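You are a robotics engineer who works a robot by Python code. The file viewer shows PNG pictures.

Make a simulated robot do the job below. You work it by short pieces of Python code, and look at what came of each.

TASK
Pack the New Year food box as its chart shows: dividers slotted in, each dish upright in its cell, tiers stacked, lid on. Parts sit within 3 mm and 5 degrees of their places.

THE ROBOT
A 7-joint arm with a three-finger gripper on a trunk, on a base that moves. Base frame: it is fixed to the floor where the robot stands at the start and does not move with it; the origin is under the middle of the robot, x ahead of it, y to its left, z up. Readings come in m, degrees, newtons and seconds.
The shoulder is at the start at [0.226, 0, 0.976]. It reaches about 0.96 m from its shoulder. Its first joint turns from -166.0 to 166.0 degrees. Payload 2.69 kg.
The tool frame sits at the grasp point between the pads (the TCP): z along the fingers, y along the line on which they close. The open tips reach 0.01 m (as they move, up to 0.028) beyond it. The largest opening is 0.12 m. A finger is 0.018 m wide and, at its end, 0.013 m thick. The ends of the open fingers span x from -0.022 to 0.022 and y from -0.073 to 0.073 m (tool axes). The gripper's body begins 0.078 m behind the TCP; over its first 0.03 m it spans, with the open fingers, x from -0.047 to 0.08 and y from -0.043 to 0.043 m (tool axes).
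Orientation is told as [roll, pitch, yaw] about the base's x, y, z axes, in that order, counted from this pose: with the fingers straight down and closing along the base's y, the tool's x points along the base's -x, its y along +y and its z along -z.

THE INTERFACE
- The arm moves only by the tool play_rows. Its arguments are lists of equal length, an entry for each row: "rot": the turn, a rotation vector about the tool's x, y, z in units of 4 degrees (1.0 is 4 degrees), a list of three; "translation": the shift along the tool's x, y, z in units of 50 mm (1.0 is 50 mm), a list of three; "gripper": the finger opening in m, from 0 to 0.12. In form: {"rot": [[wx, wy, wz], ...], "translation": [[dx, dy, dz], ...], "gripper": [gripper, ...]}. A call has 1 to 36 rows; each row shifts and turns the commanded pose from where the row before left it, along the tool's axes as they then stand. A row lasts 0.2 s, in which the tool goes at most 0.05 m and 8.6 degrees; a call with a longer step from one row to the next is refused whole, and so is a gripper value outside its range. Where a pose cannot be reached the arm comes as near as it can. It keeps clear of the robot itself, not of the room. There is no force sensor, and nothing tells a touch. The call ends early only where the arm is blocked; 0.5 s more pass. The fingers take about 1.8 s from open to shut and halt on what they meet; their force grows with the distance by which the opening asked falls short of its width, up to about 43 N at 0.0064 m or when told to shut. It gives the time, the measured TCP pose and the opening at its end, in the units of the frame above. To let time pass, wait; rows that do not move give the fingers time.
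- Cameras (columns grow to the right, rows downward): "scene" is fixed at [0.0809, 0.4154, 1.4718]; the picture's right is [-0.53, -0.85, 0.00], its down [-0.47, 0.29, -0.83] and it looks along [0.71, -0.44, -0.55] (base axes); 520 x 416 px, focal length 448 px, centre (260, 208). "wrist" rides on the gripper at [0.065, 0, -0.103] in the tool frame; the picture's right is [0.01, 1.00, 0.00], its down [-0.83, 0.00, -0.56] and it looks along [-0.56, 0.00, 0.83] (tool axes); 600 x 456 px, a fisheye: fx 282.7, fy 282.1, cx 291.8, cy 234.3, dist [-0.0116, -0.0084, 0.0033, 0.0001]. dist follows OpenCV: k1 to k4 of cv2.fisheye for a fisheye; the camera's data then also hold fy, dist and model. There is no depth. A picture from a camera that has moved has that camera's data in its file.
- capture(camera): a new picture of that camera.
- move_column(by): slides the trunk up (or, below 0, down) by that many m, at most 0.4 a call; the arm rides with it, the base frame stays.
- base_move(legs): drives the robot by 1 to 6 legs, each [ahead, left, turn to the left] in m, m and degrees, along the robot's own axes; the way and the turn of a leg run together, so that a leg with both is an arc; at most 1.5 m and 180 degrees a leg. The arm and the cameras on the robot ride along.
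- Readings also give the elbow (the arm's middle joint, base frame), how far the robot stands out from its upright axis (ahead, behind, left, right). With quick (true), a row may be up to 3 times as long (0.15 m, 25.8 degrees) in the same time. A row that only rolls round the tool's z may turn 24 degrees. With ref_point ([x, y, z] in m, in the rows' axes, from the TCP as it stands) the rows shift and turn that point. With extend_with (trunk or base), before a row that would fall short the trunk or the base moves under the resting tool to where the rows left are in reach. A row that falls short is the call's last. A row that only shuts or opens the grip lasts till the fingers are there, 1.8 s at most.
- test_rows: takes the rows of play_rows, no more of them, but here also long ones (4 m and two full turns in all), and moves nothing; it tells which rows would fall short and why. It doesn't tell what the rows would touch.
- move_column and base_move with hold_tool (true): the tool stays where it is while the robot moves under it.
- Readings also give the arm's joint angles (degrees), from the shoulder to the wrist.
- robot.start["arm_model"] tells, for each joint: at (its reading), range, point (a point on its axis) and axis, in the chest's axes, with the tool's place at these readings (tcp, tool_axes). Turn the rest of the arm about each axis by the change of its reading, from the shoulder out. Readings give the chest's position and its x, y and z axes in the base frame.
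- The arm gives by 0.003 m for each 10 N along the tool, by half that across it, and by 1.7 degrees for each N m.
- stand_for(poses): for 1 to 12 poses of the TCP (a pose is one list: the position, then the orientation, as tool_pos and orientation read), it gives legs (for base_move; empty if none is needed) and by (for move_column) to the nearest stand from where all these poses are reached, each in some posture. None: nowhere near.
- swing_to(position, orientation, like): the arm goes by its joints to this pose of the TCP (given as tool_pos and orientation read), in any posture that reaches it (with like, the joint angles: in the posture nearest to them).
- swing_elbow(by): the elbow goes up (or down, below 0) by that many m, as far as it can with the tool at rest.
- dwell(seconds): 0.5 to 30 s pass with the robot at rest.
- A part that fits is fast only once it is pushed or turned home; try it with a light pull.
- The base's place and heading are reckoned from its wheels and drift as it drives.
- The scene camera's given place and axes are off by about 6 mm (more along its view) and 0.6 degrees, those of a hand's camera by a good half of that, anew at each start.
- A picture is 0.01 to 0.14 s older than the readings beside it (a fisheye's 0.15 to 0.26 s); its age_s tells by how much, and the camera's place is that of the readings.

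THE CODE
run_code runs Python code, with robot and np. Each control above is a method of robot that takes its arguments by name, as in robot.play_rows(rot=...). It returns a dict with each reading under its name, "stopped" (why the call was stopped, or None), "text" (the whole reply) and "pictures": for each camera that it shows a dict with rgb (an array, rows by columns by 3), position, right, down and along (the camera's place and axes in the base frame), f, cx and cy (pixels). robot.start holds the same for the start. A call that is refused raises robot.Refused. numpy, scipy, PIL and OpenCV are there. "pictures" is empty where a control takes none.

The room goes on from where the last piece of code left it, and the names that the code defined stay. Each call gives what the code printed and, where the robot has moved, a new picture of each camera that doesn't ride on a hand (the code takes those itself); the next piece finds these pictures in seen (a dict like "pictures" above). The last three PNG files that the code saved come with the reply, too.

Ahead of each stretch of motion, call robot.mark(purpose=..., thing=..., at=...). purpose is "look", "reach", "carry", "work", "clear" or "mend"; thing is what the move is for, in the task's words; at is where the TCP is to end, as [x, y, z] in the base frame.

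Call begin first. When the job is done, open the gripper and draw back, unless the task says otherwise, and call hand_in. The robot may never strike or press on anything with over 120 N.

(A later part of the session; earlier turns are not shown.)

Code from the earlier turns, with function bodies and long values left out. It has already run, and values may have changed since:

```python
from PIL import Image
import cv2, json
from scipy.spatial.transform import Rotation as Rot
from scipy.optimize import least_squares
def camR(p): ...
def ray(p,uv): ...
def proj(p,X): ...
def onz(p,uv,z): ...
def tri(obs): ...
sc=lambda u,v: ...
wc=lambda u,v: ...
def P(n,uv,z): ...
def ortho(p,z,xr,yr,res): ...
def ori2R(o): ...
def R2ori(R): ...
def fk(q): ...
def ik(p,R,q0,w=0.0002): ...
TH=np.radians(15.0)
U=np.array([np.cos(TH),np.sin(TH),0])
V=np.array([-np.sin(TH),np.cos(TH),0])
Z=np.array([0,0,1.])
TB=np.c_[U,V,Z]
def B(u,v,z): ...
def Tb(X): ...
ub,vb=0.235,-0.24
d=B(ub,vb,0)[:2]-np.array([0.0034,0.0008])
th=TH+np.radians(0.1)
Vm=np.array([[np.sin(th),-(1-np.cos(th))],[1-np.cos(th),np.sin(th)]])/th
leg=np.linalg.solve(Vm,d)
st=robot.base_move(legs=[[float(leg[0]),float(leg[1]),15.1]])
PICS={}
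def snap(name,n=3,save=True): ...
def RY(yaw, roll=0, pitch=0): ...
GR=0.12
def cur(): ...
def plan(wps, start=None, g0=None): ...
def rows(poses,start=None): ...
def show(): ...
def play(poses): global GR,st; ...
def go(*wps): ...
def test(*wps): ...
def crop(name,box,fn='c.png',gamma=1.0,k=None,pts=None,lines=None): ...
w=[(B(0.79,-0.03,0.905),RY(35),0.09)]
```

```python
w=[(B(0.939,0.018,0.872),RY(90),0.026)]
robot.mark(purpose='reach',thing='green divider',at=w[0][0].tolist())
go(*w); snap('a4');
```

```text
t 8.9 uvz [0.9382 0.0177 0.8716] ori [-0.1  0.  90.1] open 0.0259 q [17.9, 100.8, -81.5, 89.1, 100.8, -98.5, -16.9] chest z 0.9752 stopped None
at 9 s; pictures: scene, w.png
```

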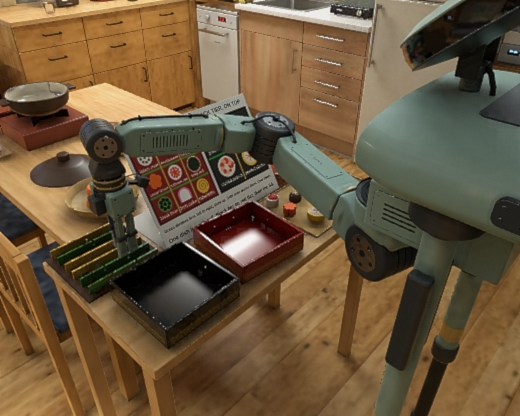

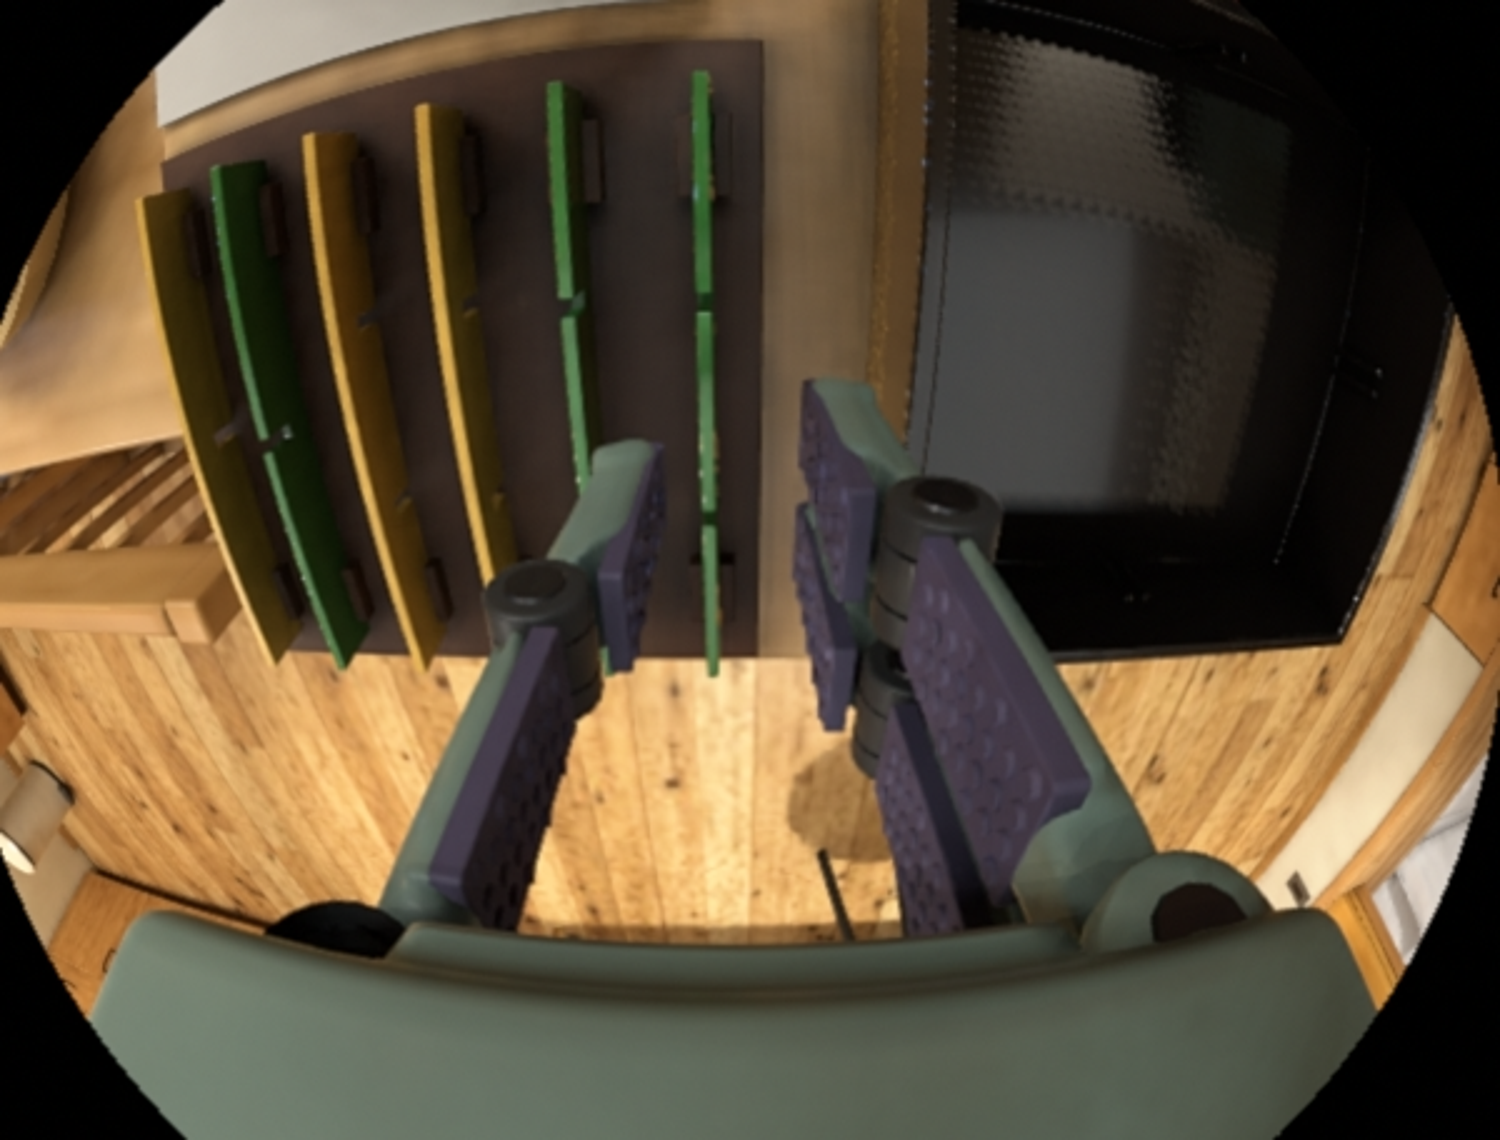

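```python
for n,p in PICS.items():
    Rt=ori2R(p['to']); print(n,Rt.T@(p['position']-p['tp']),(Rt.T@camR(p)).T.ravel())
f25=lambda u,v:((u+.5)/2.5-.5,(v+.5)/2.5-.5)
def fk_(k,x0,y0): return lambda u,v:((u+.5)/k-.5+x0,(v+.5)/k-.5+y0)
c2=fk_(4,160,25); c3=fk_(3,100,0)
def T3(n,*obs):
    X,r=tri([(PICS[a],np.array(b)) for a,b in obs]); print(n,Tb(X),r); return Tb(X)
T3('red nr top',('a1',f25(1029,423)),('a2',c2(45,69)),('a3',c3(330,-5)))
T3('red nl top',('a1',f25(1299,485)),('a2',c2(1178,203)))
T3('red fr top',('a1',f25(931,725)),('a2',c2(108,988)))
T3('tray corner',('a1',f25(878,392)),('a2',f25(331,167)))
T3('lotus',('a1',f25(546,703)),('a2',f25(119,635)))
T3('mush',('a1',f25(694,655)),('a2',f25(197,570)))
T3('lid nr',('a1',f25(379,737)),('a2',f25(33,680)))
T3('blk fl top',('a3',c3(716,941)),('a4',f25(905,670)))
T3('blk nl top',('a3',c3(1146,497)),('a4',f25(1348,643)))
T3('d1 l top',('a3',c3(684,973)),('a4',f25(713,675)))
T3('d1 r top',('a3',c3(254,789)),('a4',f25(701,71)))
T3('d2 r top',('a3',c3(228,848)),('a4',f25(554,83)))
T3('d3 r top',('a3',c3(204,900)),('a4',f25(422,104)))
T3('d3 l top',('a3',c3(590,1051)),('a4',f25(422,673)))
T3('d5 l top',('a3',c3(514,1107)),('a4',f25(275,665)))
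crop('a4',(230,160,400,310),'c.png',0.7)
crop('a2',(90,150,190,310),'d.png',0.7)
crop('a2',(400,150,510,330),'e.png',0.7)
```

```text
a1 [ 0.0648  0.0002 -0.1024] [ 0.0036  1.     -0.0012 -0.8306  0.0023 -0.5568 -0.5568  0.003   0.8306]
a2 [ 0.0633 -0.001  -0.1027] [ 0.0023  1.     -0.     -0.8319  0.0019 -0.555  -0.555   0.0013  0.8319]
a3 [ 0.0635  0.0006 -0.1023] [ 0.0042  1.      0.0024 -0.8318  0.0048 -0.555  -0.555   0.0003  0.8318]
a4 [ 0.0641  0.0001 -0.102 ] [ 0.005   1.     -0.0009 -0.8307  0.0037 -0.5566 -0.5566  0.0036  0.8308]
red nr top [ 0.7153 -0.2783  0.7269] [array([  9.5, -10.7]), array([90. ,  9.9]), array([-74.5, -29.5])]
red nl top [ 0.7237 -0.1288  0.8108] [array([-0.4,  0.2]), array([ 0.7, -0.5])]
red fr top [ 0.9033 -0.3495  0.8153] [array([-0.1,  1.1]), array([ 0.2, -1.9])]
tray corner [ 0.7123 -0.3975  0.7574] [array([-0.3,  0.6]), array([ 0.3, -0.8])]
lotus [ 0.9153 -0.5958  0.7838] [array([-0.1,  0.7]), array([ 0.1, -0.8])]
mush [ 0.8695 -0.4965  0.7876] [array([-0.2,  1.3]), array([ 0.3, -1.7])]
lid nr [ 0.9547 -0.733   0.7903] [array([-0.1,  1.2]), array([ 0.1, -1.3])]
blk fl top [0.8854 0.0918 0.8221] [array([-4. , -4.6]), array([0.2, 8.3])]
blk nl top [0.6957 0.083  0.8248] [array([-3.6, -3.7]), array([0.1, 4.1])]
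d1 l top [0.9432 0.1311 0.7803] [array([-3.6, -4.1]), array([0.2, 7.6])]
d1 r top [ 0.943  -0.0627  0.8007] [array([-8.9, -2.2]), array([ 3.5, 14.6])]
d2 r top [ 0.9764 -0.0612  0.8015] [array([-8.9, -1.8]), array([ 4.8, 15. ])]
d3 r top [ 1.0077 -0.0602  0.805 ] [array([-8.7, -1.3]), array([ 5.9, 14.6])]
d3 l top [1.1032 0.1979 0.7104] [array([-3. , -3.4]), array([0.2, 6.3])]
d5 l top [1.2277 0.2183 0.6895] [array([-2.9, -3.1]), array([0.3, 6. ])]
c.png k 8 origin 230 160
d.png k 7 origin 90 150
e.png k 6 origin 400 150
at 9 s; pictures: c.png, d.png, e.png
```

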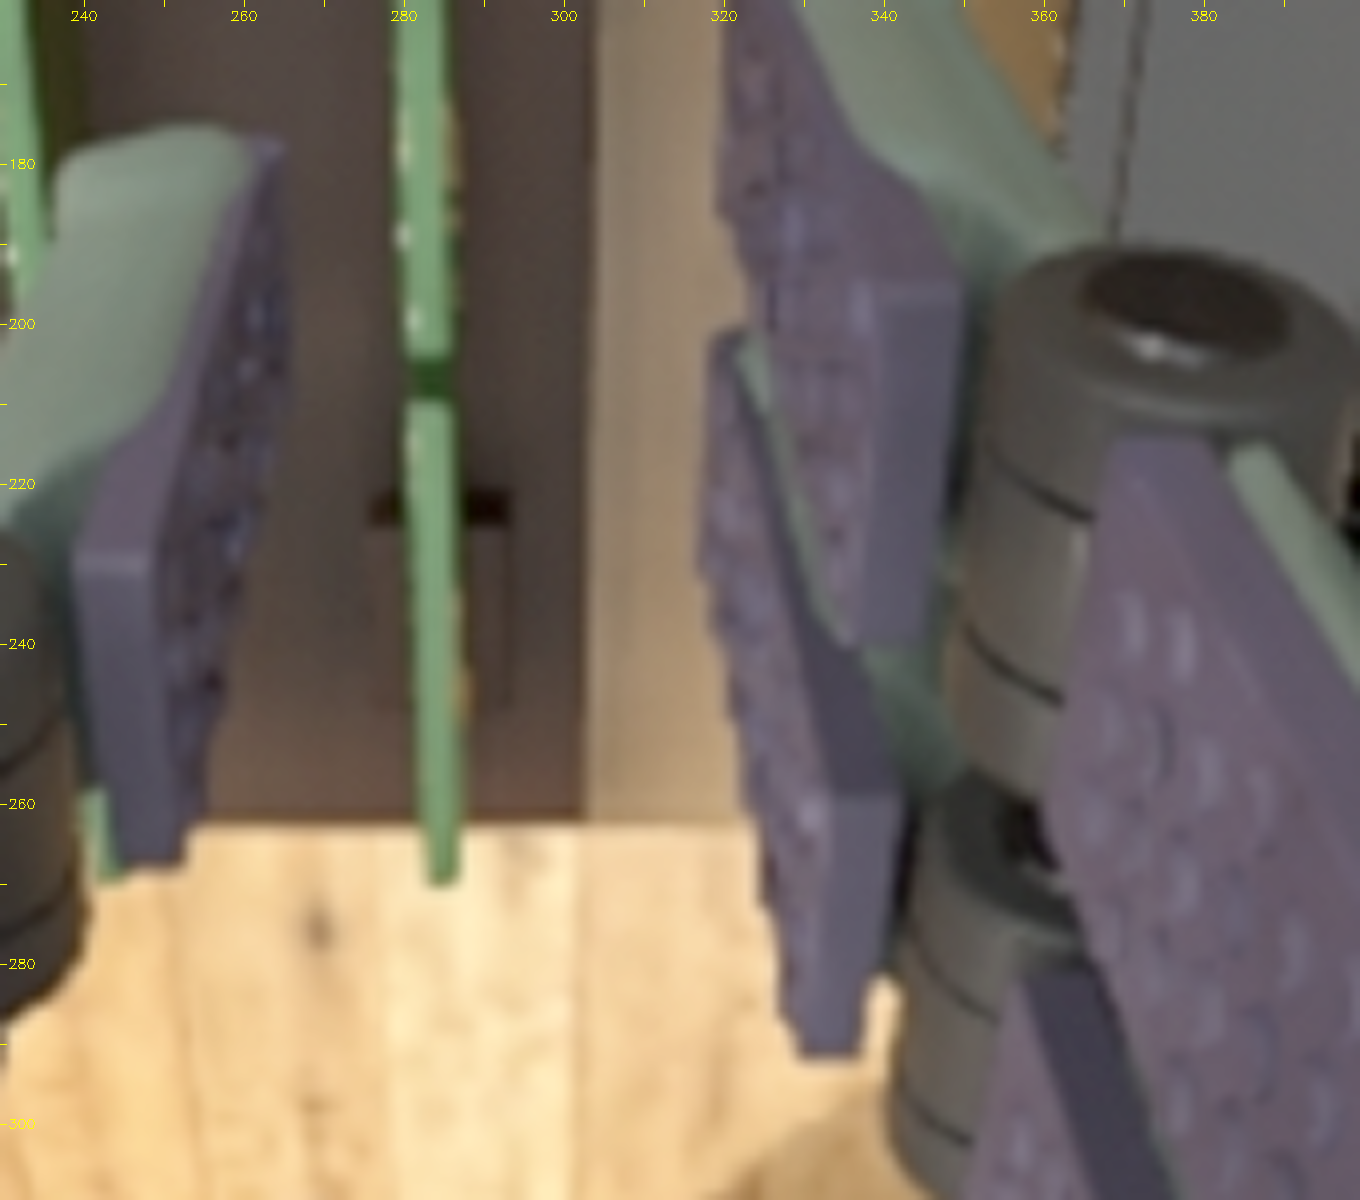

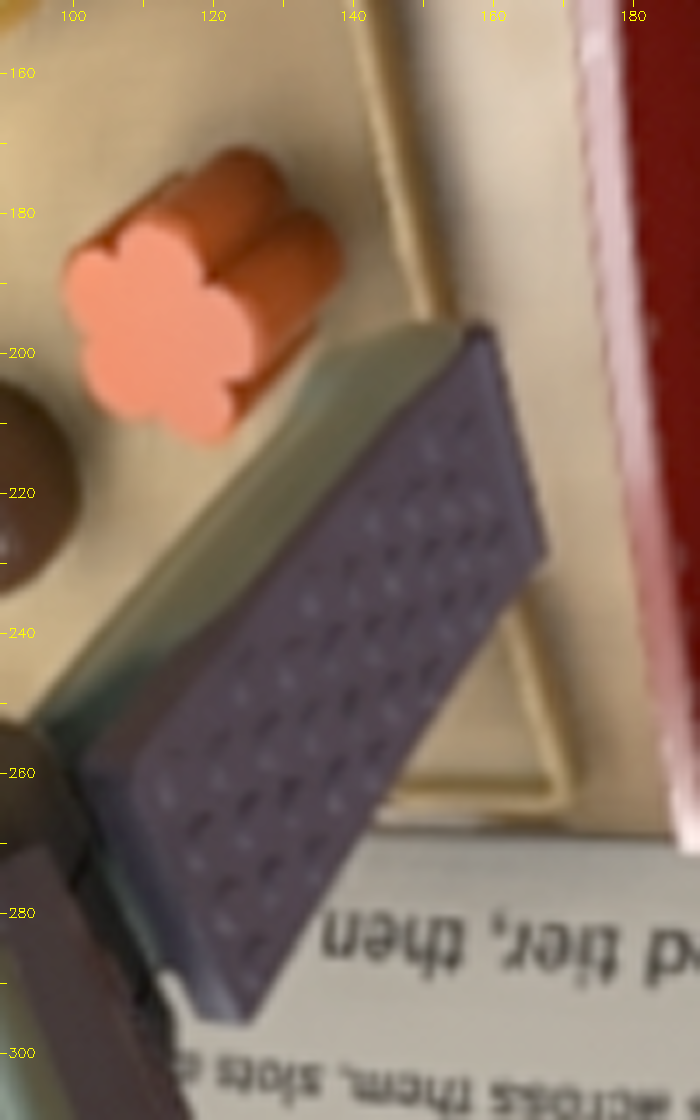

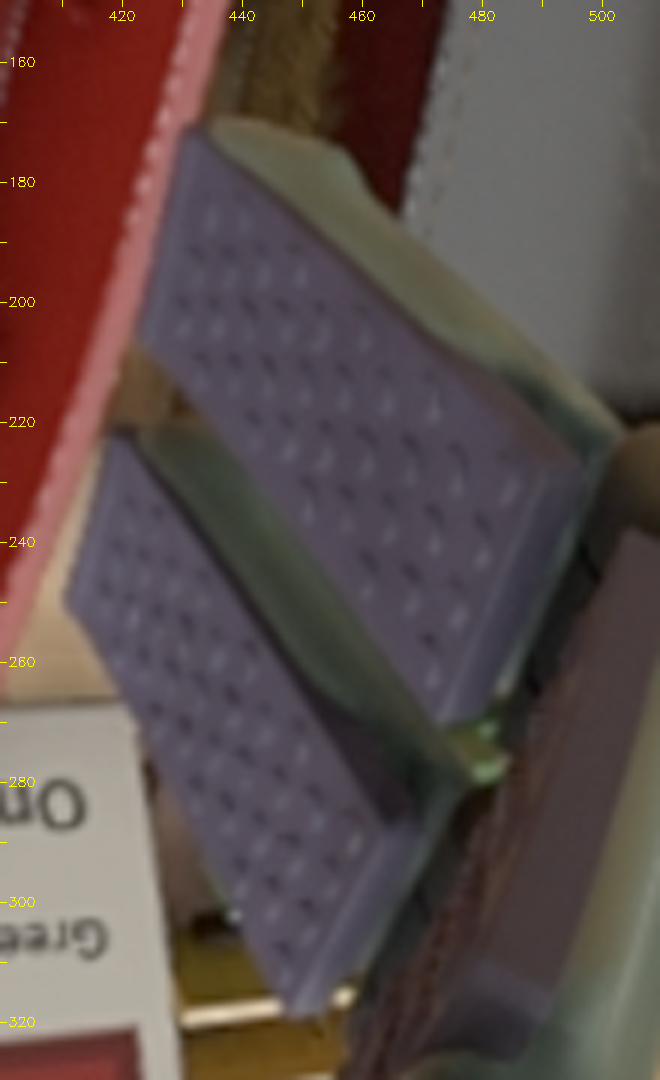

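```python
r=robot.capture(camera='wrist'); print([k for k in r.keys()]); print(r['pictures']['wrist']['position'],PICS['a4']['position'])
def corr(p,m,d=None):
    R=camR(p); q=dict(p); q['position']=p['position']+R@m[:3]; R2=R@Rot.from_rotvec(m[3:6]).as_matrix()
    if d is not None:
        q['position']=q['position']+d[:3]; R2=Rot.from_rotvec(d[3:6]).as_matrix()@R2
    q['right'],q['down'],q['along']=R2.T; return q
OBS=[[('a1',f25(1029,423)),('a2',c2(45,69))],
[('a1',f25(1299,485)),('a2',c2(1178,203)),('a3',c3(338,13))],
[('a1',f25(931,725)),('a2',c2(108,988))],
[('a1',f25(878,392)),('a2',f25(331,167))],
[('a1',f25(546,703)),('a2',f25(119,635))],
[('a1',f25(694,655)),('a2',f25(197,570))],
[('a1',f25(379,737)),('a2',f25(33,680))],
[('a3',c3(1146,497)),('a4',f25(1348,643)),('a1',f25(1470,487))],
[('a3',c3(684,973)),('a4',f25(713,675))],
[('a3',c3(254,789)),('a4',f25(701,71))],
[('a3',c3(228,848)),('a4',f25(554,83))],
[('a3',c3(204,900)),('a4',f25(422,104))],
[('a3',c3(590,1051)),('a4',f25(422,673))],
[('a3',c3(514,1107)),('a4',f25(343,668))]]
c4=fk_(8,230,160); d2=fk_(7,90,150); e2=fk_(6,400,150)
FO={'a4':[(.009,-1,0,c4(284,143)),(-.009,-1,0,c4(292,400)),(.009,-1,1,c4(153,565)),(-.009,-1,1,c4(186,865)),(.004,1,0,c4(718,210)),(.022,1,1,c4(873,290)),(.004,1,1,c4(862,650)),(-.004,1,0,c4(712,340)),(-.022,1,0,c4(699,570)),(-.004,1,1,c4(833,795)),(-.022,1,1,c4(798,1055))],
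'a2':[(.009,-1,0,d2(492,326)),(-.009,-1,0,d2(548,552)),(.009,-1,1,d2(132,768)),(-.009,-1,1,d2(248,1022)),(.022,1,0,e2(186,127)),(.004,1,0,e2(137,337)),(.022,1,1,e2(545,462)),(.004,1,1,e2(440,720)),(-.004,1,0,e2(108,432)),(-.022,1,0,e2(64,600)),(-.004,1,1,e2(385,830)),(-.022,1,1,e2(287,1012))]}
def res_pts(m):
    C={n:corr(p,m) for n,p in PICS.items()}; out=[];Xs=[]
    for o in OBS:
        X,_=tri([(C[a],np.array(b)) for a,b in o]); Xs.append(X)
        out+= [proj(C[a],X)[0]-np.array(b) for a,b in o]
    return np.array(out),np.array(Xs)
r=least_squares(lambda m:np.r_[res_pts(m)[0].ravel(),m[:3]/0.005,m[3:]/0.006],np.zeros(6),x_scale=0.001,loss='soft_l1')
print(r.x,np.degrees(r.x[3:])); a,b=res_pts(r.x); print(np.round(a,1).tolist()); print(Tb(b))
# fingers alone
Rtc=np.mean([ori2R(p['to']).T@camR(p) for p in PICS.values()],axis=0); ttc=np.array([0.0645,0,-0.1025])
TC=dict(PICS['a4'],position=ttc,right=Rtc[:,0],down=Rtc[:,1],along=Rtc[:,2])
def res_f(x):
    c=corr(TC,x[:6]); out=[]
    for n,zt in (('a4',x[6]),('a2',0.010)):
        for xx,s,b_,uv in FO[n]: out.append(proj(c,[xx,s*PICS[n]['open']/2,zt-b_*x[7]])[0]-uv)
    return np.array(out)
r2=least_squares(lambda x:np.r_[res_f(x).ravel(),x[:3]/0.005,x[3:6]/0.006],np.r_[np.zeros(6),0.027,0.04],x_scale=0.001)
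print(r2.x,np.degrees(r2.x[3:6]),np.round(res_f(r2.x),1).tolist())
```

```text
['stopped', 'text', 'taken', 'pictures']
[0.9181 0.1979 0.9736] [0.9181 0.1979 0.9736]
[-0.0134  0.0173  0.0042  0.003  -0.0009  0.0111] [ 0.1737 -0.0497  0.6337]
[[0.3, -0.4], [-0.4, 0.7], [-0.4, -0.3], [1.0, 2.3], [0.7, -1.9], [-0.0, 0.5], [0.1, -0.8], [0.1, -0.1], [-0.1, 0.2], [-0.0, 0.1], [0.0, -0.1], [-0.1, 0.6], [0.1, -0.8], [-0.1, 0.7], [0.1, -0.7], [-2.0, 1.9], [-2.3, -6.8], [3.3, -0.0], [0.1, 0.1], [-0.0, -0.1], [0.4, 0.1], [-0.2, -0.6], [-0.3, -0.1], [0.2, 0.5], [-0.7, -0.1], [0.5, 1.1], [-0.5, -0.6], [0.1, 1.2], [-0.5, -0.5], [0.1, 1.2]]
[[ 0.7212 -0.3444  0.8184]
 [ 0.743  -0.1396  0.8162]
 [ 0.9197 -0.3639  0.8204]
 [ 0.7277 -0.4094  0.7636]
 [ 0.9287 -0.61    0.7881]
 [ 0.884  -0.5104  0.7924]
 [ 0.9666 -0.7473  0.7939]
 [ 0.7186  0.0904  0.8284]
 [ 0.9567  0.126   0.7994]
 [ 0.9571 -0.056   0.8084]
 [ 0.9911 -0.055   0.8075]
 [ 1.0238 -0.0545  0.809 ]
 [ 1.099   0.1804  0.7405]
 [ 1.1031  0.1343  0.792 ]]
[-0.0019  0.0016  0.0084  0.0026  0.0096  0.001   0.0274  0.0462] [0.148  0.5486 0.0554] [[0.1, -1.3], [0.4, 0.0], [6.1, -1.3], [5.3, 2.8], [0.4, 0.3], [-1.5, -2.5], [-4.9, 0.7], [0.2, -1.2], [-0.1, 0.7], [-3.4, 0.9], [-3.3, 3.7], [-1.0, -1.7], [-1.0, -0.1], [0.1, -1.0], [1.6, 2.1], [1.0, -1.8], [0.9, -0.5], [0.2, -1.5], [-1.2, 0.6], [1.9, -1.5], [0.6, 1.0], [-0.3, -0.5], [-1.3, 1.9]]
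at 9 s; pictures: none, as the robot has not moved
```

```python
OBS[12]=[('a3',c3(550,1084)),('a4',f25(422,673))]
for m in (np.zeros(6),r2.x[:6]):
    a,b=res_pts(m); print(np.round(a,1).tolist()); print(Tb(b))
r=least_squares(lambda m:np.r_[res_pts(m)[0].ravel(),m[:3]/0.005,m[3:]/0.006],np.zeros(6),x_scale=0.001,loss='soft_l1')
print(r.x,np.degrees(r.x[3:])); a,b=res_pts(r.x); print(np.round(a,1).tolist()); print(Tb(b))
def top(p,z,ur,vr,res,gamma=1.0,grid=0.02):
    us=np.arange(ur[1],ur[0],-res); vs=np.arange(vr[1],vr[0],-res)
    Vv,Uu=np.meshgrid(vs,us); uv=proj(p,np.c_[Uu.ravel(),Vv.ravel(),np.full(Uu.size,z)]@TB.T).astype(np.float32)
    im=cv2.remap((255*(p['rgb']/255.)**gamma).astype(np.uint8),uv[:,0].reshape(Uu.shape),uv[:,1].reshape(Uu.shape),cv2.INTER_CUBIC)
    if grid:
        for u in np.arange(np.ceil(ur[0]/grid)*grid,ur[1],grid):
            r_=int(round((ur[1]-u)/res)); cv2.line(im,(0,r_),(10,r_),(0,255,255),1); cv2.putText(im,'%.2f'%u,(12,r_+4),0,0.4,(0,255,255),1)
        for v in np.arange(np.ceil(vr[0]/grid)*grid,vr[1],grid):
            c_=int(round((vr[1]-v)/res)); cv2.line(im,(c_,0),(c_,10),(0,255,255),1); cv2.putText(im,'%.2f'%v,(c_-16,22),0,0.35,(0,255,255),1)
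    return im
Image.fromarray(np.hstack([top(PICS[n],0.80,(0.66,1.16),(-0.16,0.16),0.0005,0.6) for n in('a3','a4')])).save('c.png')
Image.fromarray(np.hstack([top(PICS[n],0.0,(0.0,1.4),(-0.2,1.2),0.002,1,0.2) for n in('a3','a4')])).save('d.png')
```

```text
[[-0.2, 0.3], [0.3, -0.6], [-0.2, 1.8], [-1.4, -1.5], [3.1, -1.3], [-0.1, 1.1], [0.2, -1.9], [-0.3, 0.6], [0.3, -0.8], [-0.1, 0.7], [0.1, -0.8], [-0.2, 1.3], [0.3, -1.7], [-0.1, 1.2], [0.1, -1.3], [-5.0, -3.7], [-0.3, 3.3], [0.9, -0.1], [-3.6, -4.1], [0.2, 7.6], [-8.9, -2.2], [3.5, 14.6], [-8.9, -1.8], [4.8, 15.0], [-8.7, -1.3], [5.9, 14.6], [-3.6, -4.0], [0.3, 8.2], [-3.3, -3.7], [0.3, 7.5]]
[[ 0.7049 -0.3322  0.8117]
 [ 0.7237 -0.1346  0.8173]
 [ 0.9033 -0.3495  0.8153]
 [ 0.7123 -0.3975  0.7574]
 [ 0.9153 -0.5958  0.7838]
 [ 0.8695 -0.4965  0.7876]
 [ 0.9547 -0.733   0.7903]
 [ 0.6966  0.0823  0.8243]
 [ 0.9432  0.1311  0.7803]
 [ 0.943  -0.0627  0.8007]
 [ 0.9764 -0.0612  0.8015]
 [ 1.0077 -0.0602  0.805 ]
 [ 1.0658  0.1443  0.7709]
 [ 1.1123  0.1509  0.763 ]]
[[-0.6, 0.9], [0.8, -1.7], [-1.1, 1.6], [0.8, -1.1], [2.7, -1.8], [-0.1, 1.2], [0.2, -1.9], [-0.6, 1.1], [0.7, -1.6], [-0.1, 0.7], [0.1, -0.8], [-0.2, 1.4], [0.3, -1.8], [-0.1, 1.1], [0.1, -1.2], [-3.5, -3.4], [-0.4, 2.6], [0.6, 0.1], [-3.4, -3.8], [0.3, 7.2], [-8.0, -1.9], [3.2, 13.0], [-8.1, -1.5], [4.4, 13.4], [-8.0, -1.1], [5.5, 13.2], [-3.5, -3.8], [0.4, 7.9], [-3.3, -3.5], [0.4, 7.4]]
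[[ 0.7102 -0.3315  0.8066]
 [ 0.7284 -0.1322  0.8109]
 [ 0.9071 -0.3478  0.8104]
 [ 0.7177 -0.3961  0.7517]
 [ 0.9215 -0.5936  0.7753]
 [ 0.8751 -0.4943  0.7804]
 [ 0.962  -0.7312  0.78  ]
 [ 0.7002  0.0844  0.8217]
 [ 0.9425  0.1313  0.779 ]
 [ 0.9436 -0.0579  0.797 ]
 [ 0.9766 -0.0563  0.7973]
 [ 1.0077 -0.0552  0.8003]
 [ 1.0606  0.1435  0.7703]
 [ 1.1049  0.1495  0.7629]]
[-0.0137  0.0174  0.0042  0.0043 -0.0002  0.0122] [ 0.2477 -0.0142  0.6971]
[[0.3, -0.4], [-0.3, 0.7], [-0.4, -0.3], [1.1, 2.3], [0.7, -1.9], [-0.0, 0.5], [0.1, -0.8], [0.1, -0.1], [-0.1, 0.2], [-0.0, 0.1], [0.0, -0.1], [-0.1, 0.6], [0.1, -0.8], [-0.1, 0.7], [0.1, -0.7], [-1.9, 2.1], [-2.2, -6.8], [3.2, -0.1], [0.1, 0.1], [-0.0, -0.2], [0.4, 0.1], [-0.2, -0.6], [-0.3, -0.1], [0.2, 0.5], [-0.7, -0.1], [0.5, 1.1], [-0.5, -0.6], [0.1, 1.3], [-0.5, -0.5], [0.1, 1.1]]
[[ 0.721  -0.3444  0.8184]
 [ 0.7429 -0.1397  0.8165]
 [ 0.9194 -0.3641  0.8202]
 [ 0.7274 -0.4094  0.7636]
 [ 0.9283 -0.6101  0.7876]
 [ 0.8837 -0.5104  0.7921]
 [ 0.9662 -0.7475  0.7931]
 [ 0.7187  0.0905  0.8287]
 [ 0.9569  0.1259  0.799 ]
 [ 0.9572 -0.0563  0.8079]
 [ 0.9913 -0.0553  0.8069]
 [ 1.0243 -0.0548  0.8082]
 [ 1.0646  0.131   0.7963]
 [ 1.1036  0.1343  0.7913]]
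at 9 s; pictures: c.png, d.png
```

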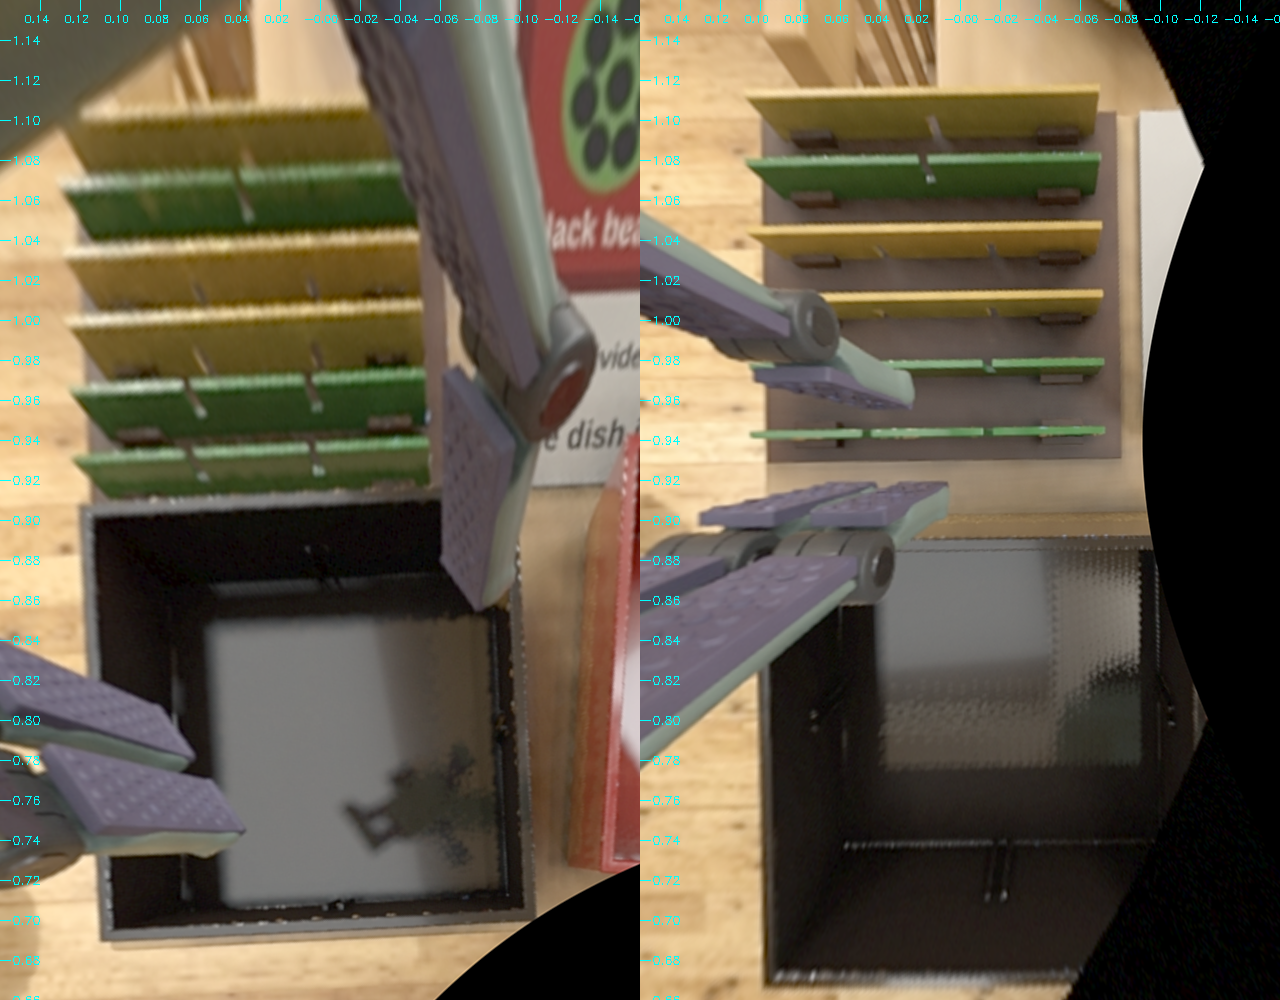

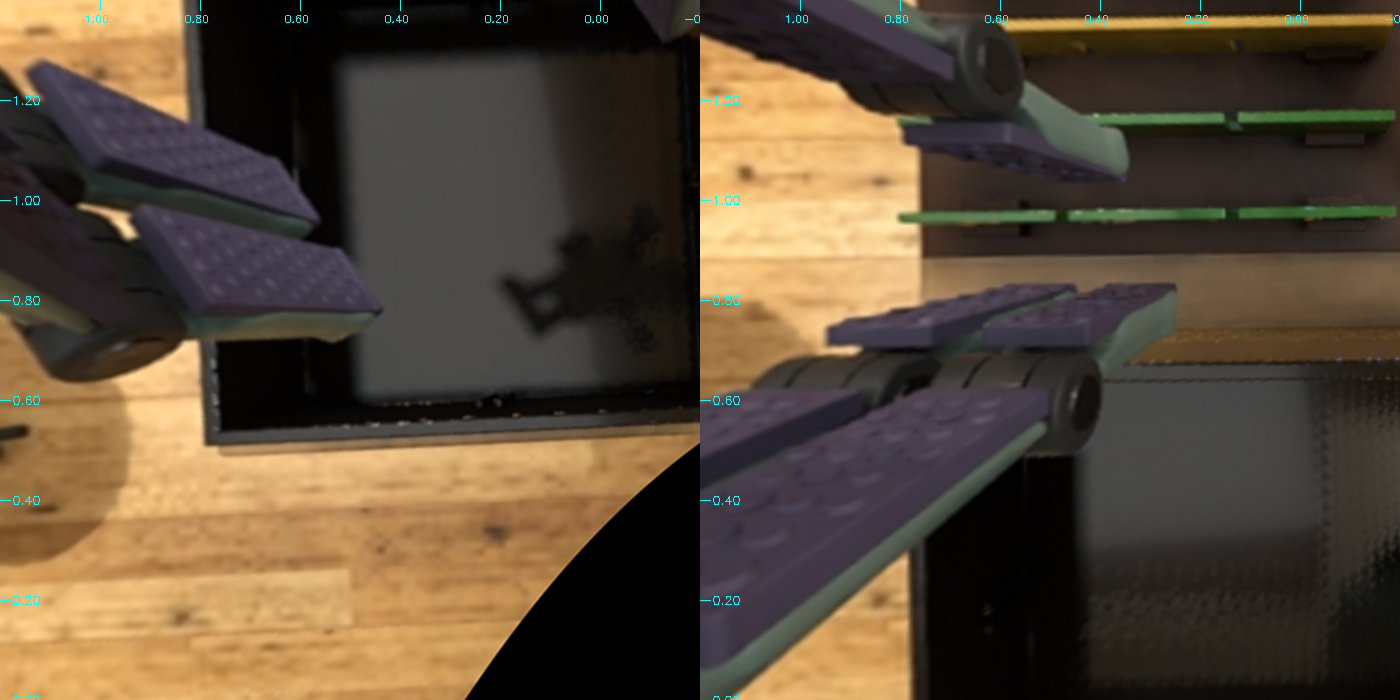

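```python
snap('a4b',save=False)
print({n:p['age_s'] for n,p in PICS.items()})
print(np.abs(PICS['a4b']['rgb'].astype(float)-PICS['a4']['rgb']).mean())
st=robot.dwell(seconds=0.5); show()
snap('a4c',save=False)
print(np.abs(PICS['a4c']['rgb'].astype(float)-PICS['a4']['rgb']).mean(),PICS['a4c']['position'],PICS['a4']['position'])
Image.fromarray(np.hstack([top(PICS[n],0.80,(0.66,1.16),(-0.16,0.16),0.0005,0.6) for n in('a4','a4c')])).save('c.png')
```

```text
{'a1': 0.229, 'a2': 0.255, 'a3': 0.237, 'a4': 0.236, 'a4b': 0.236}
0.9603155458089668
t 9.4 uvz [0.9383 0.0174 0.8713] ori [ 0.  0. 90.] open 0.0259 q [17.9, 100.8, -81.5, 89.1, 100.8, -98.5, -16.9] chest z 0.9752 stopped None
2.527781432748538 [0.9183 0.1977 0.9733] [0.9181 0.1979 0.9736]
at 9 s; pictures: scene, c.png
```

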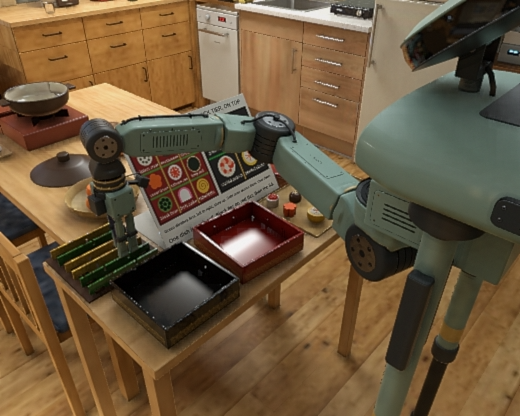

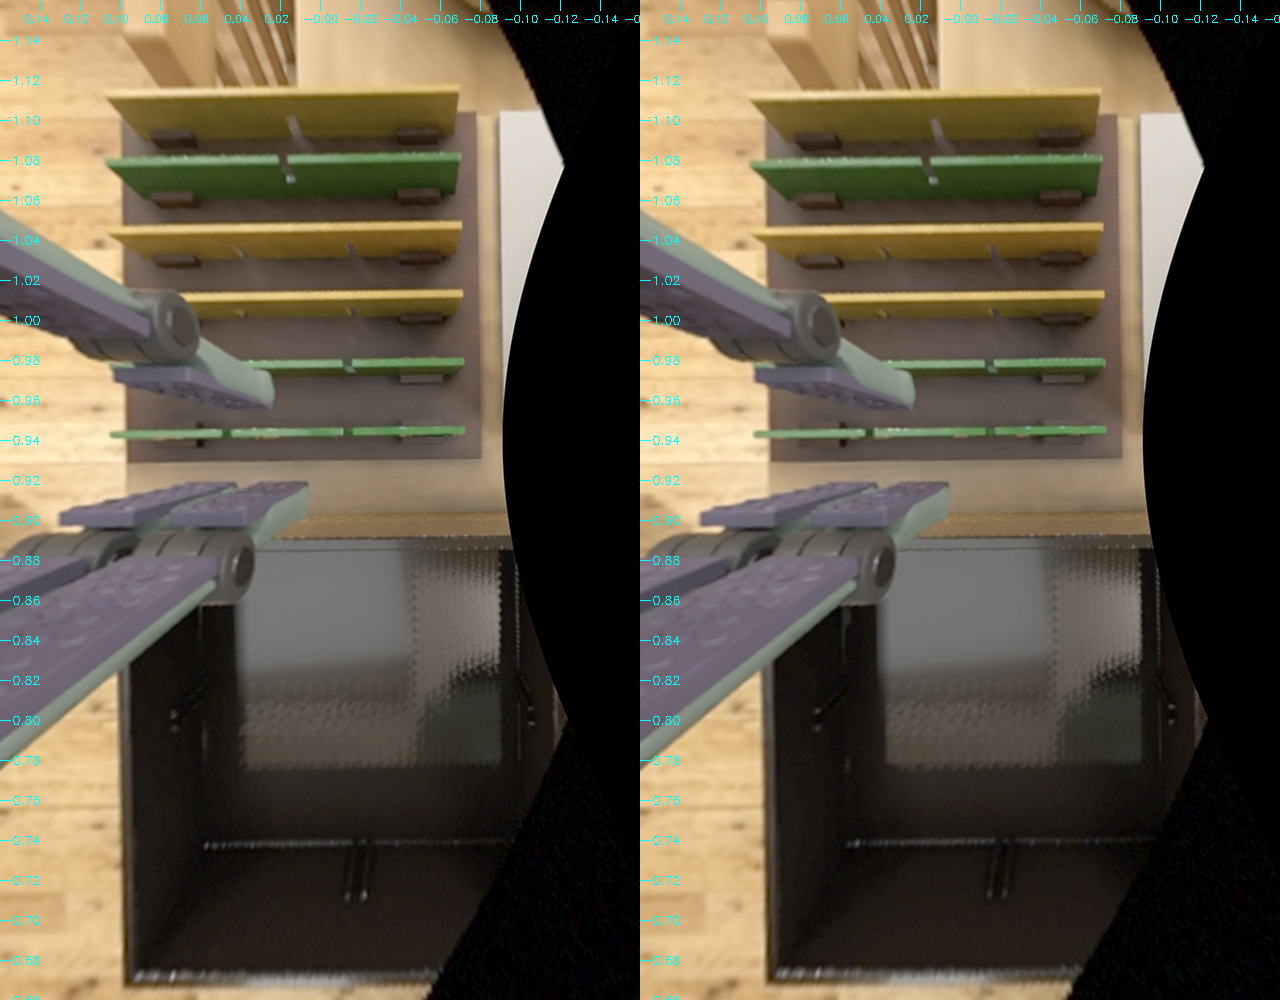

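```python
def gos(*wps,hold=2):
    P_=plan(wps); return play(P_+[P_[-1]]*hold)
M=r2.x[:6].copy()
pc=corr(PICS['a4c'],M)
for z in (0.79,0.795,0.80): print(z,Tb(onz(pc,[f25(701,71),f25(713,675)],z)))
e=Tb(onz(pc,[f25(701,71),f25(713,675)],0.795)); c=e.mean(0); yaw=90+np.degrees(np.arctan2(-(e[1,0]-e[0,0]),e[1,1]-e[0,1])); print(c,yaw)
w=[(B(c[0],c[1],0.845),RY(yaw),0.021,0.03),(B(c[0],c[1],0.810),RY(yaw),0.021,0.02)]
robot.mark(purpose='reach',thing='green divider',at=w[-1][0].tolist())
gos(*w); snap('a5');
```

```text
0.79 [[ 0.9455 -0.0673  0.79  ]
 [ 0.9424  0.1127  0.79  ]]
0.795 [[ 0.9453 -0.0666  0.795 ]
 [ 0.9423  0.1084  0.795 ]]
0.8 [[ 0.9452 -0.0658  0.8   ]
 [ 0.9423  0.104   0.8   ]]
[0.9438 0.0209 0.795 ] 90.983578955287
t 10.6 uvz [0.9445 0.0224 0.8128] ori [ 0.   0.1 90.8] open 0.0207 q [17.6, 96.1, -85.7, 90.0, 96.2, -94.3, -17.7] chest z 0.9766 stopped None
at 11 s; pictures: scene, w.png
```

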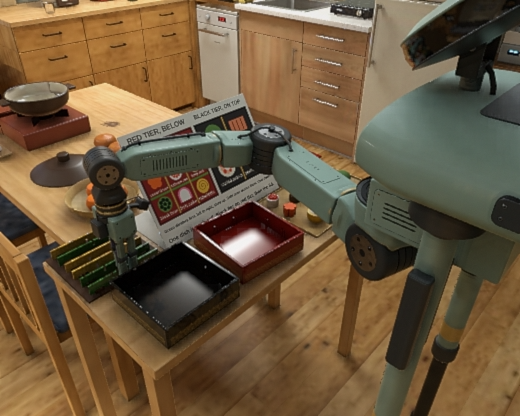

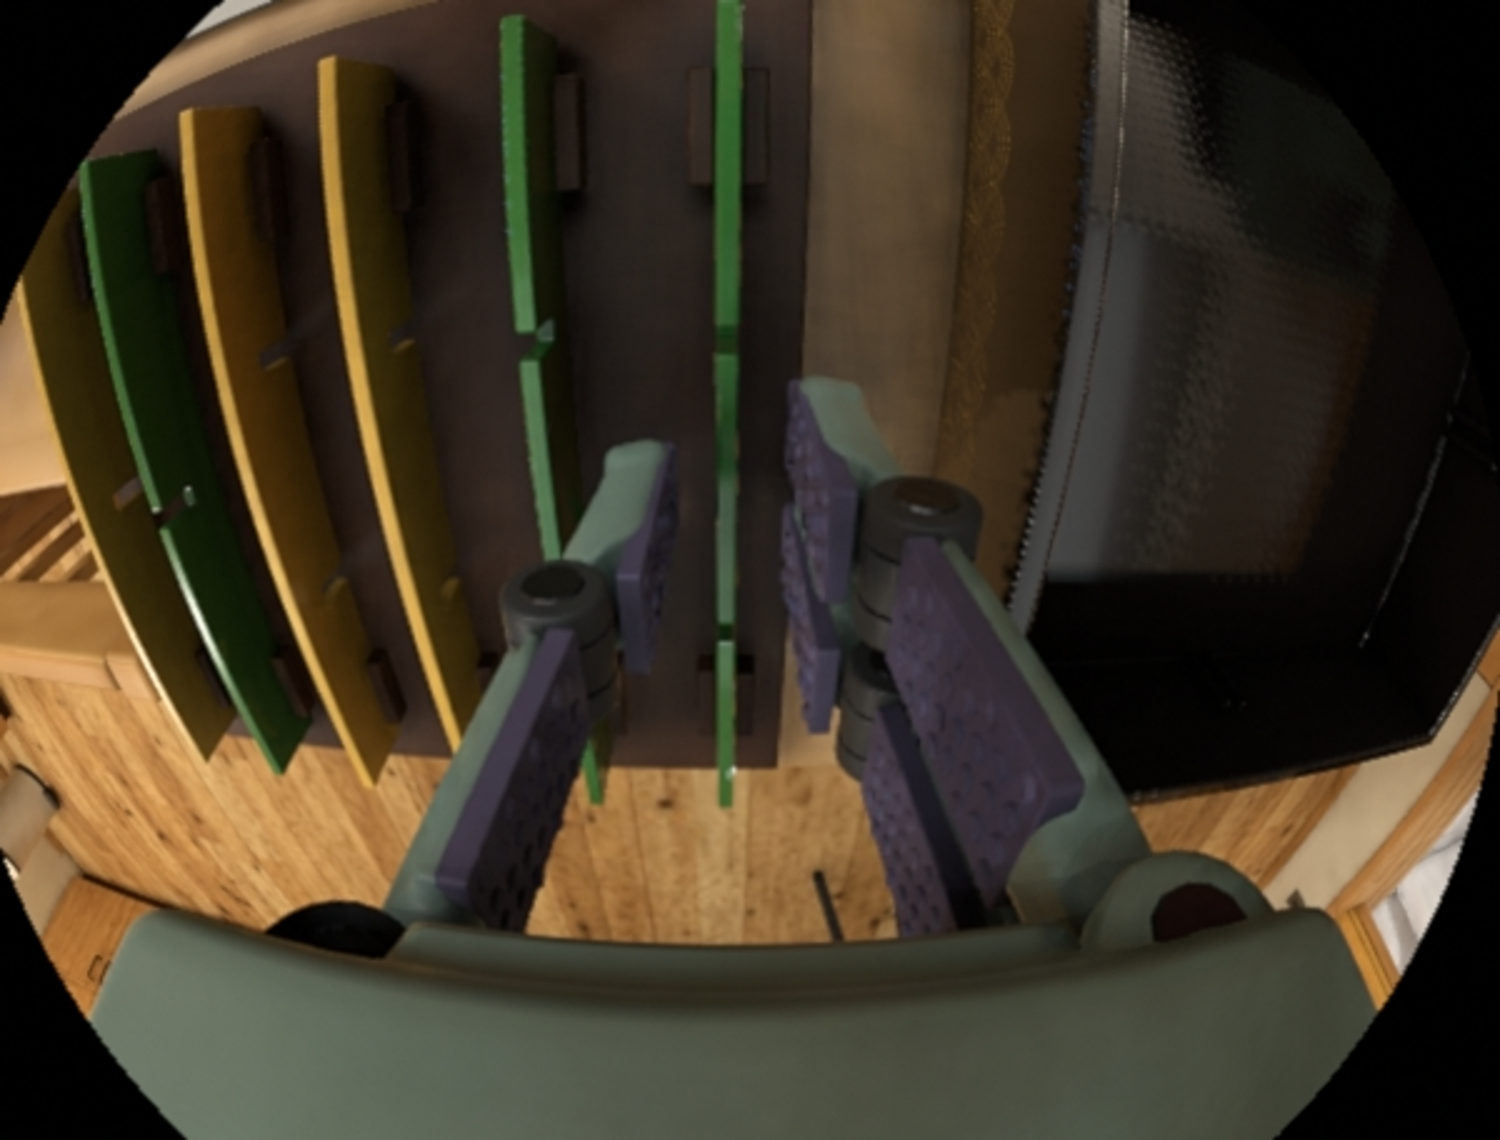

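```python
p=PICS['a5']; Rt=ori2R(p['to']); print(Rt.T@(p['position']-p['tp']))
crop('a4c',(40,15,320,285),'c.png',0.7); crop('a5',(20,0,320,335),'d.png',0.7)
```

```text
[ 0.067  -0.0006 -0.1014]
c.png k 4 origin 40 15
d.png k 3 origin 20 0
at 11 s; pictures: c.png, d.png
```

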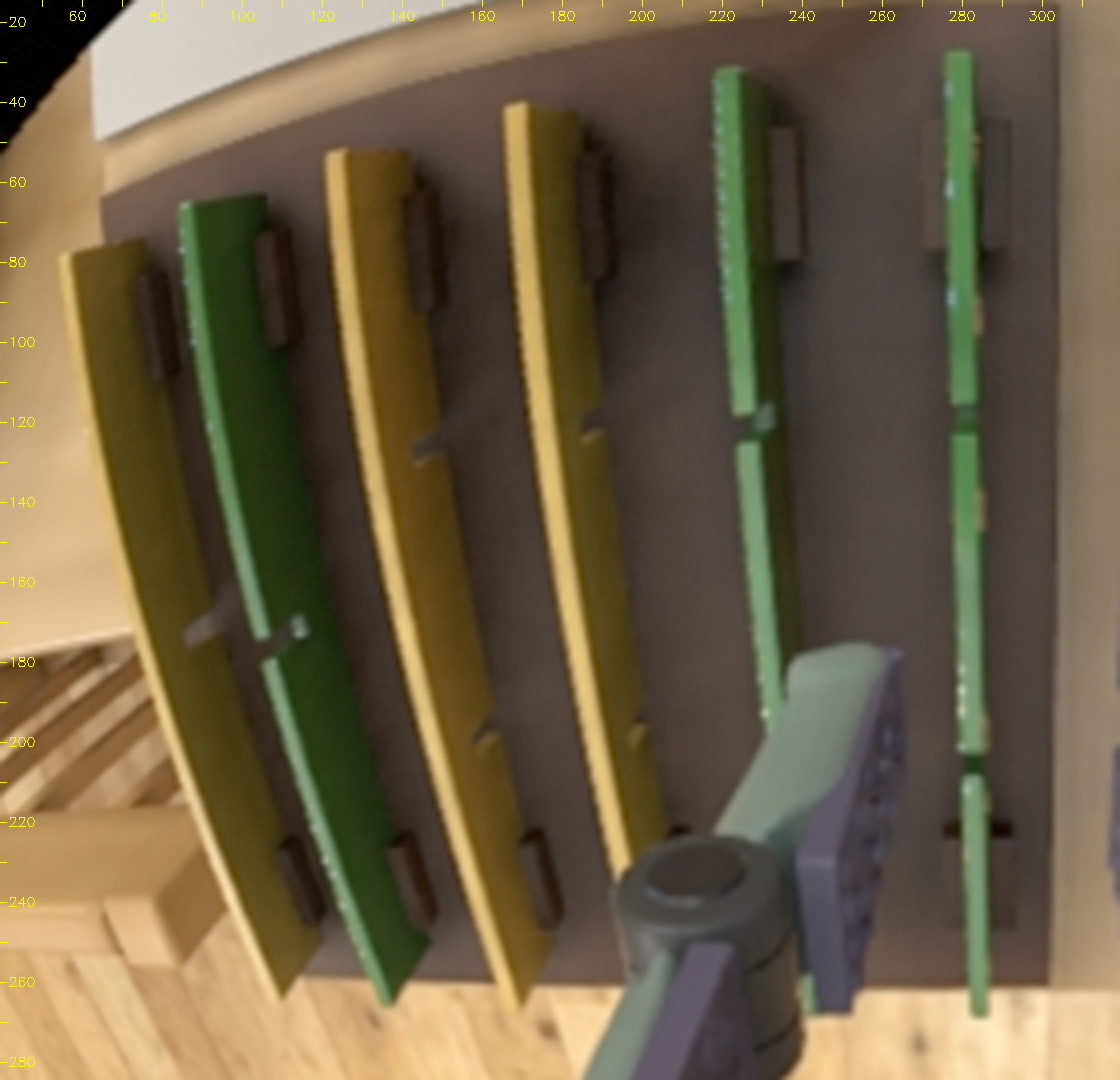

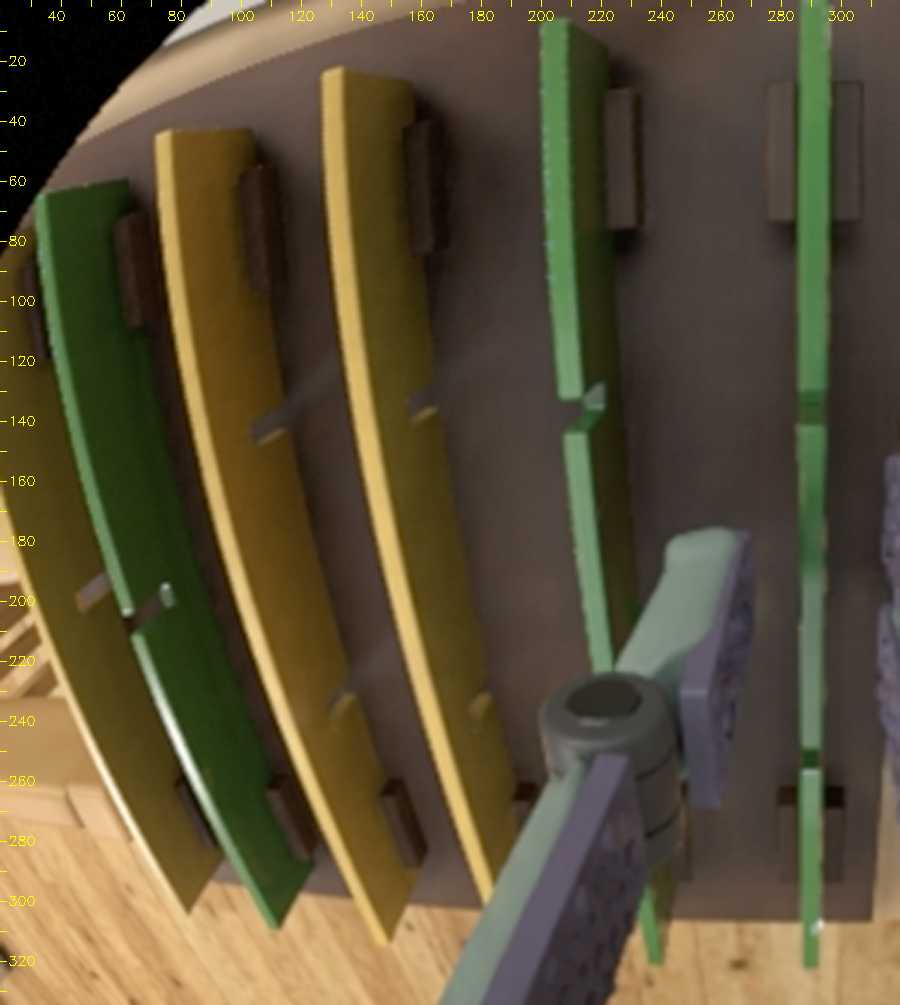

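```python
def settle():
    global st
    st=robot.dwell(seconds=0.5); show()
settle(); p=snap('a5c',save=False); Rt=ori2R(p['to']); print(Rt.T@(p['position']-p['tp']),Tb(p['position']),Tb(PICS['a5']['position']))
p=PICS['a4c']; Rt=ori2R(p['to']); print(Rt.T@(p['position']-p['tp']))
print(np.abs(PICS['a5c']['rgb'].astype(float)-PICS['a5']['rgb']).mean())
crop('a5c',(20,0,320,335),'d.png',0.7)
```

```text
t 11.1 uvz [0.9446 0.0224 0.8131] ori [-0.1  0.  90.8] open 0.0207 q [17.6, 96.1, -85.7, 90.1, 96.2, -94.2, -17.7] chest z 0.9766 stopped None
[ 0.0668 -0.0007 -0.1014] [ 0.9461 -0.0444  0.9145] [ 0.9461 -0.0444  0.9143]
[ 0.0641  0.0001 -0.102 ]
2.7699878167641327
d.png k 3 origin 20 0
at 11 s; pictures: scene, d.png
```

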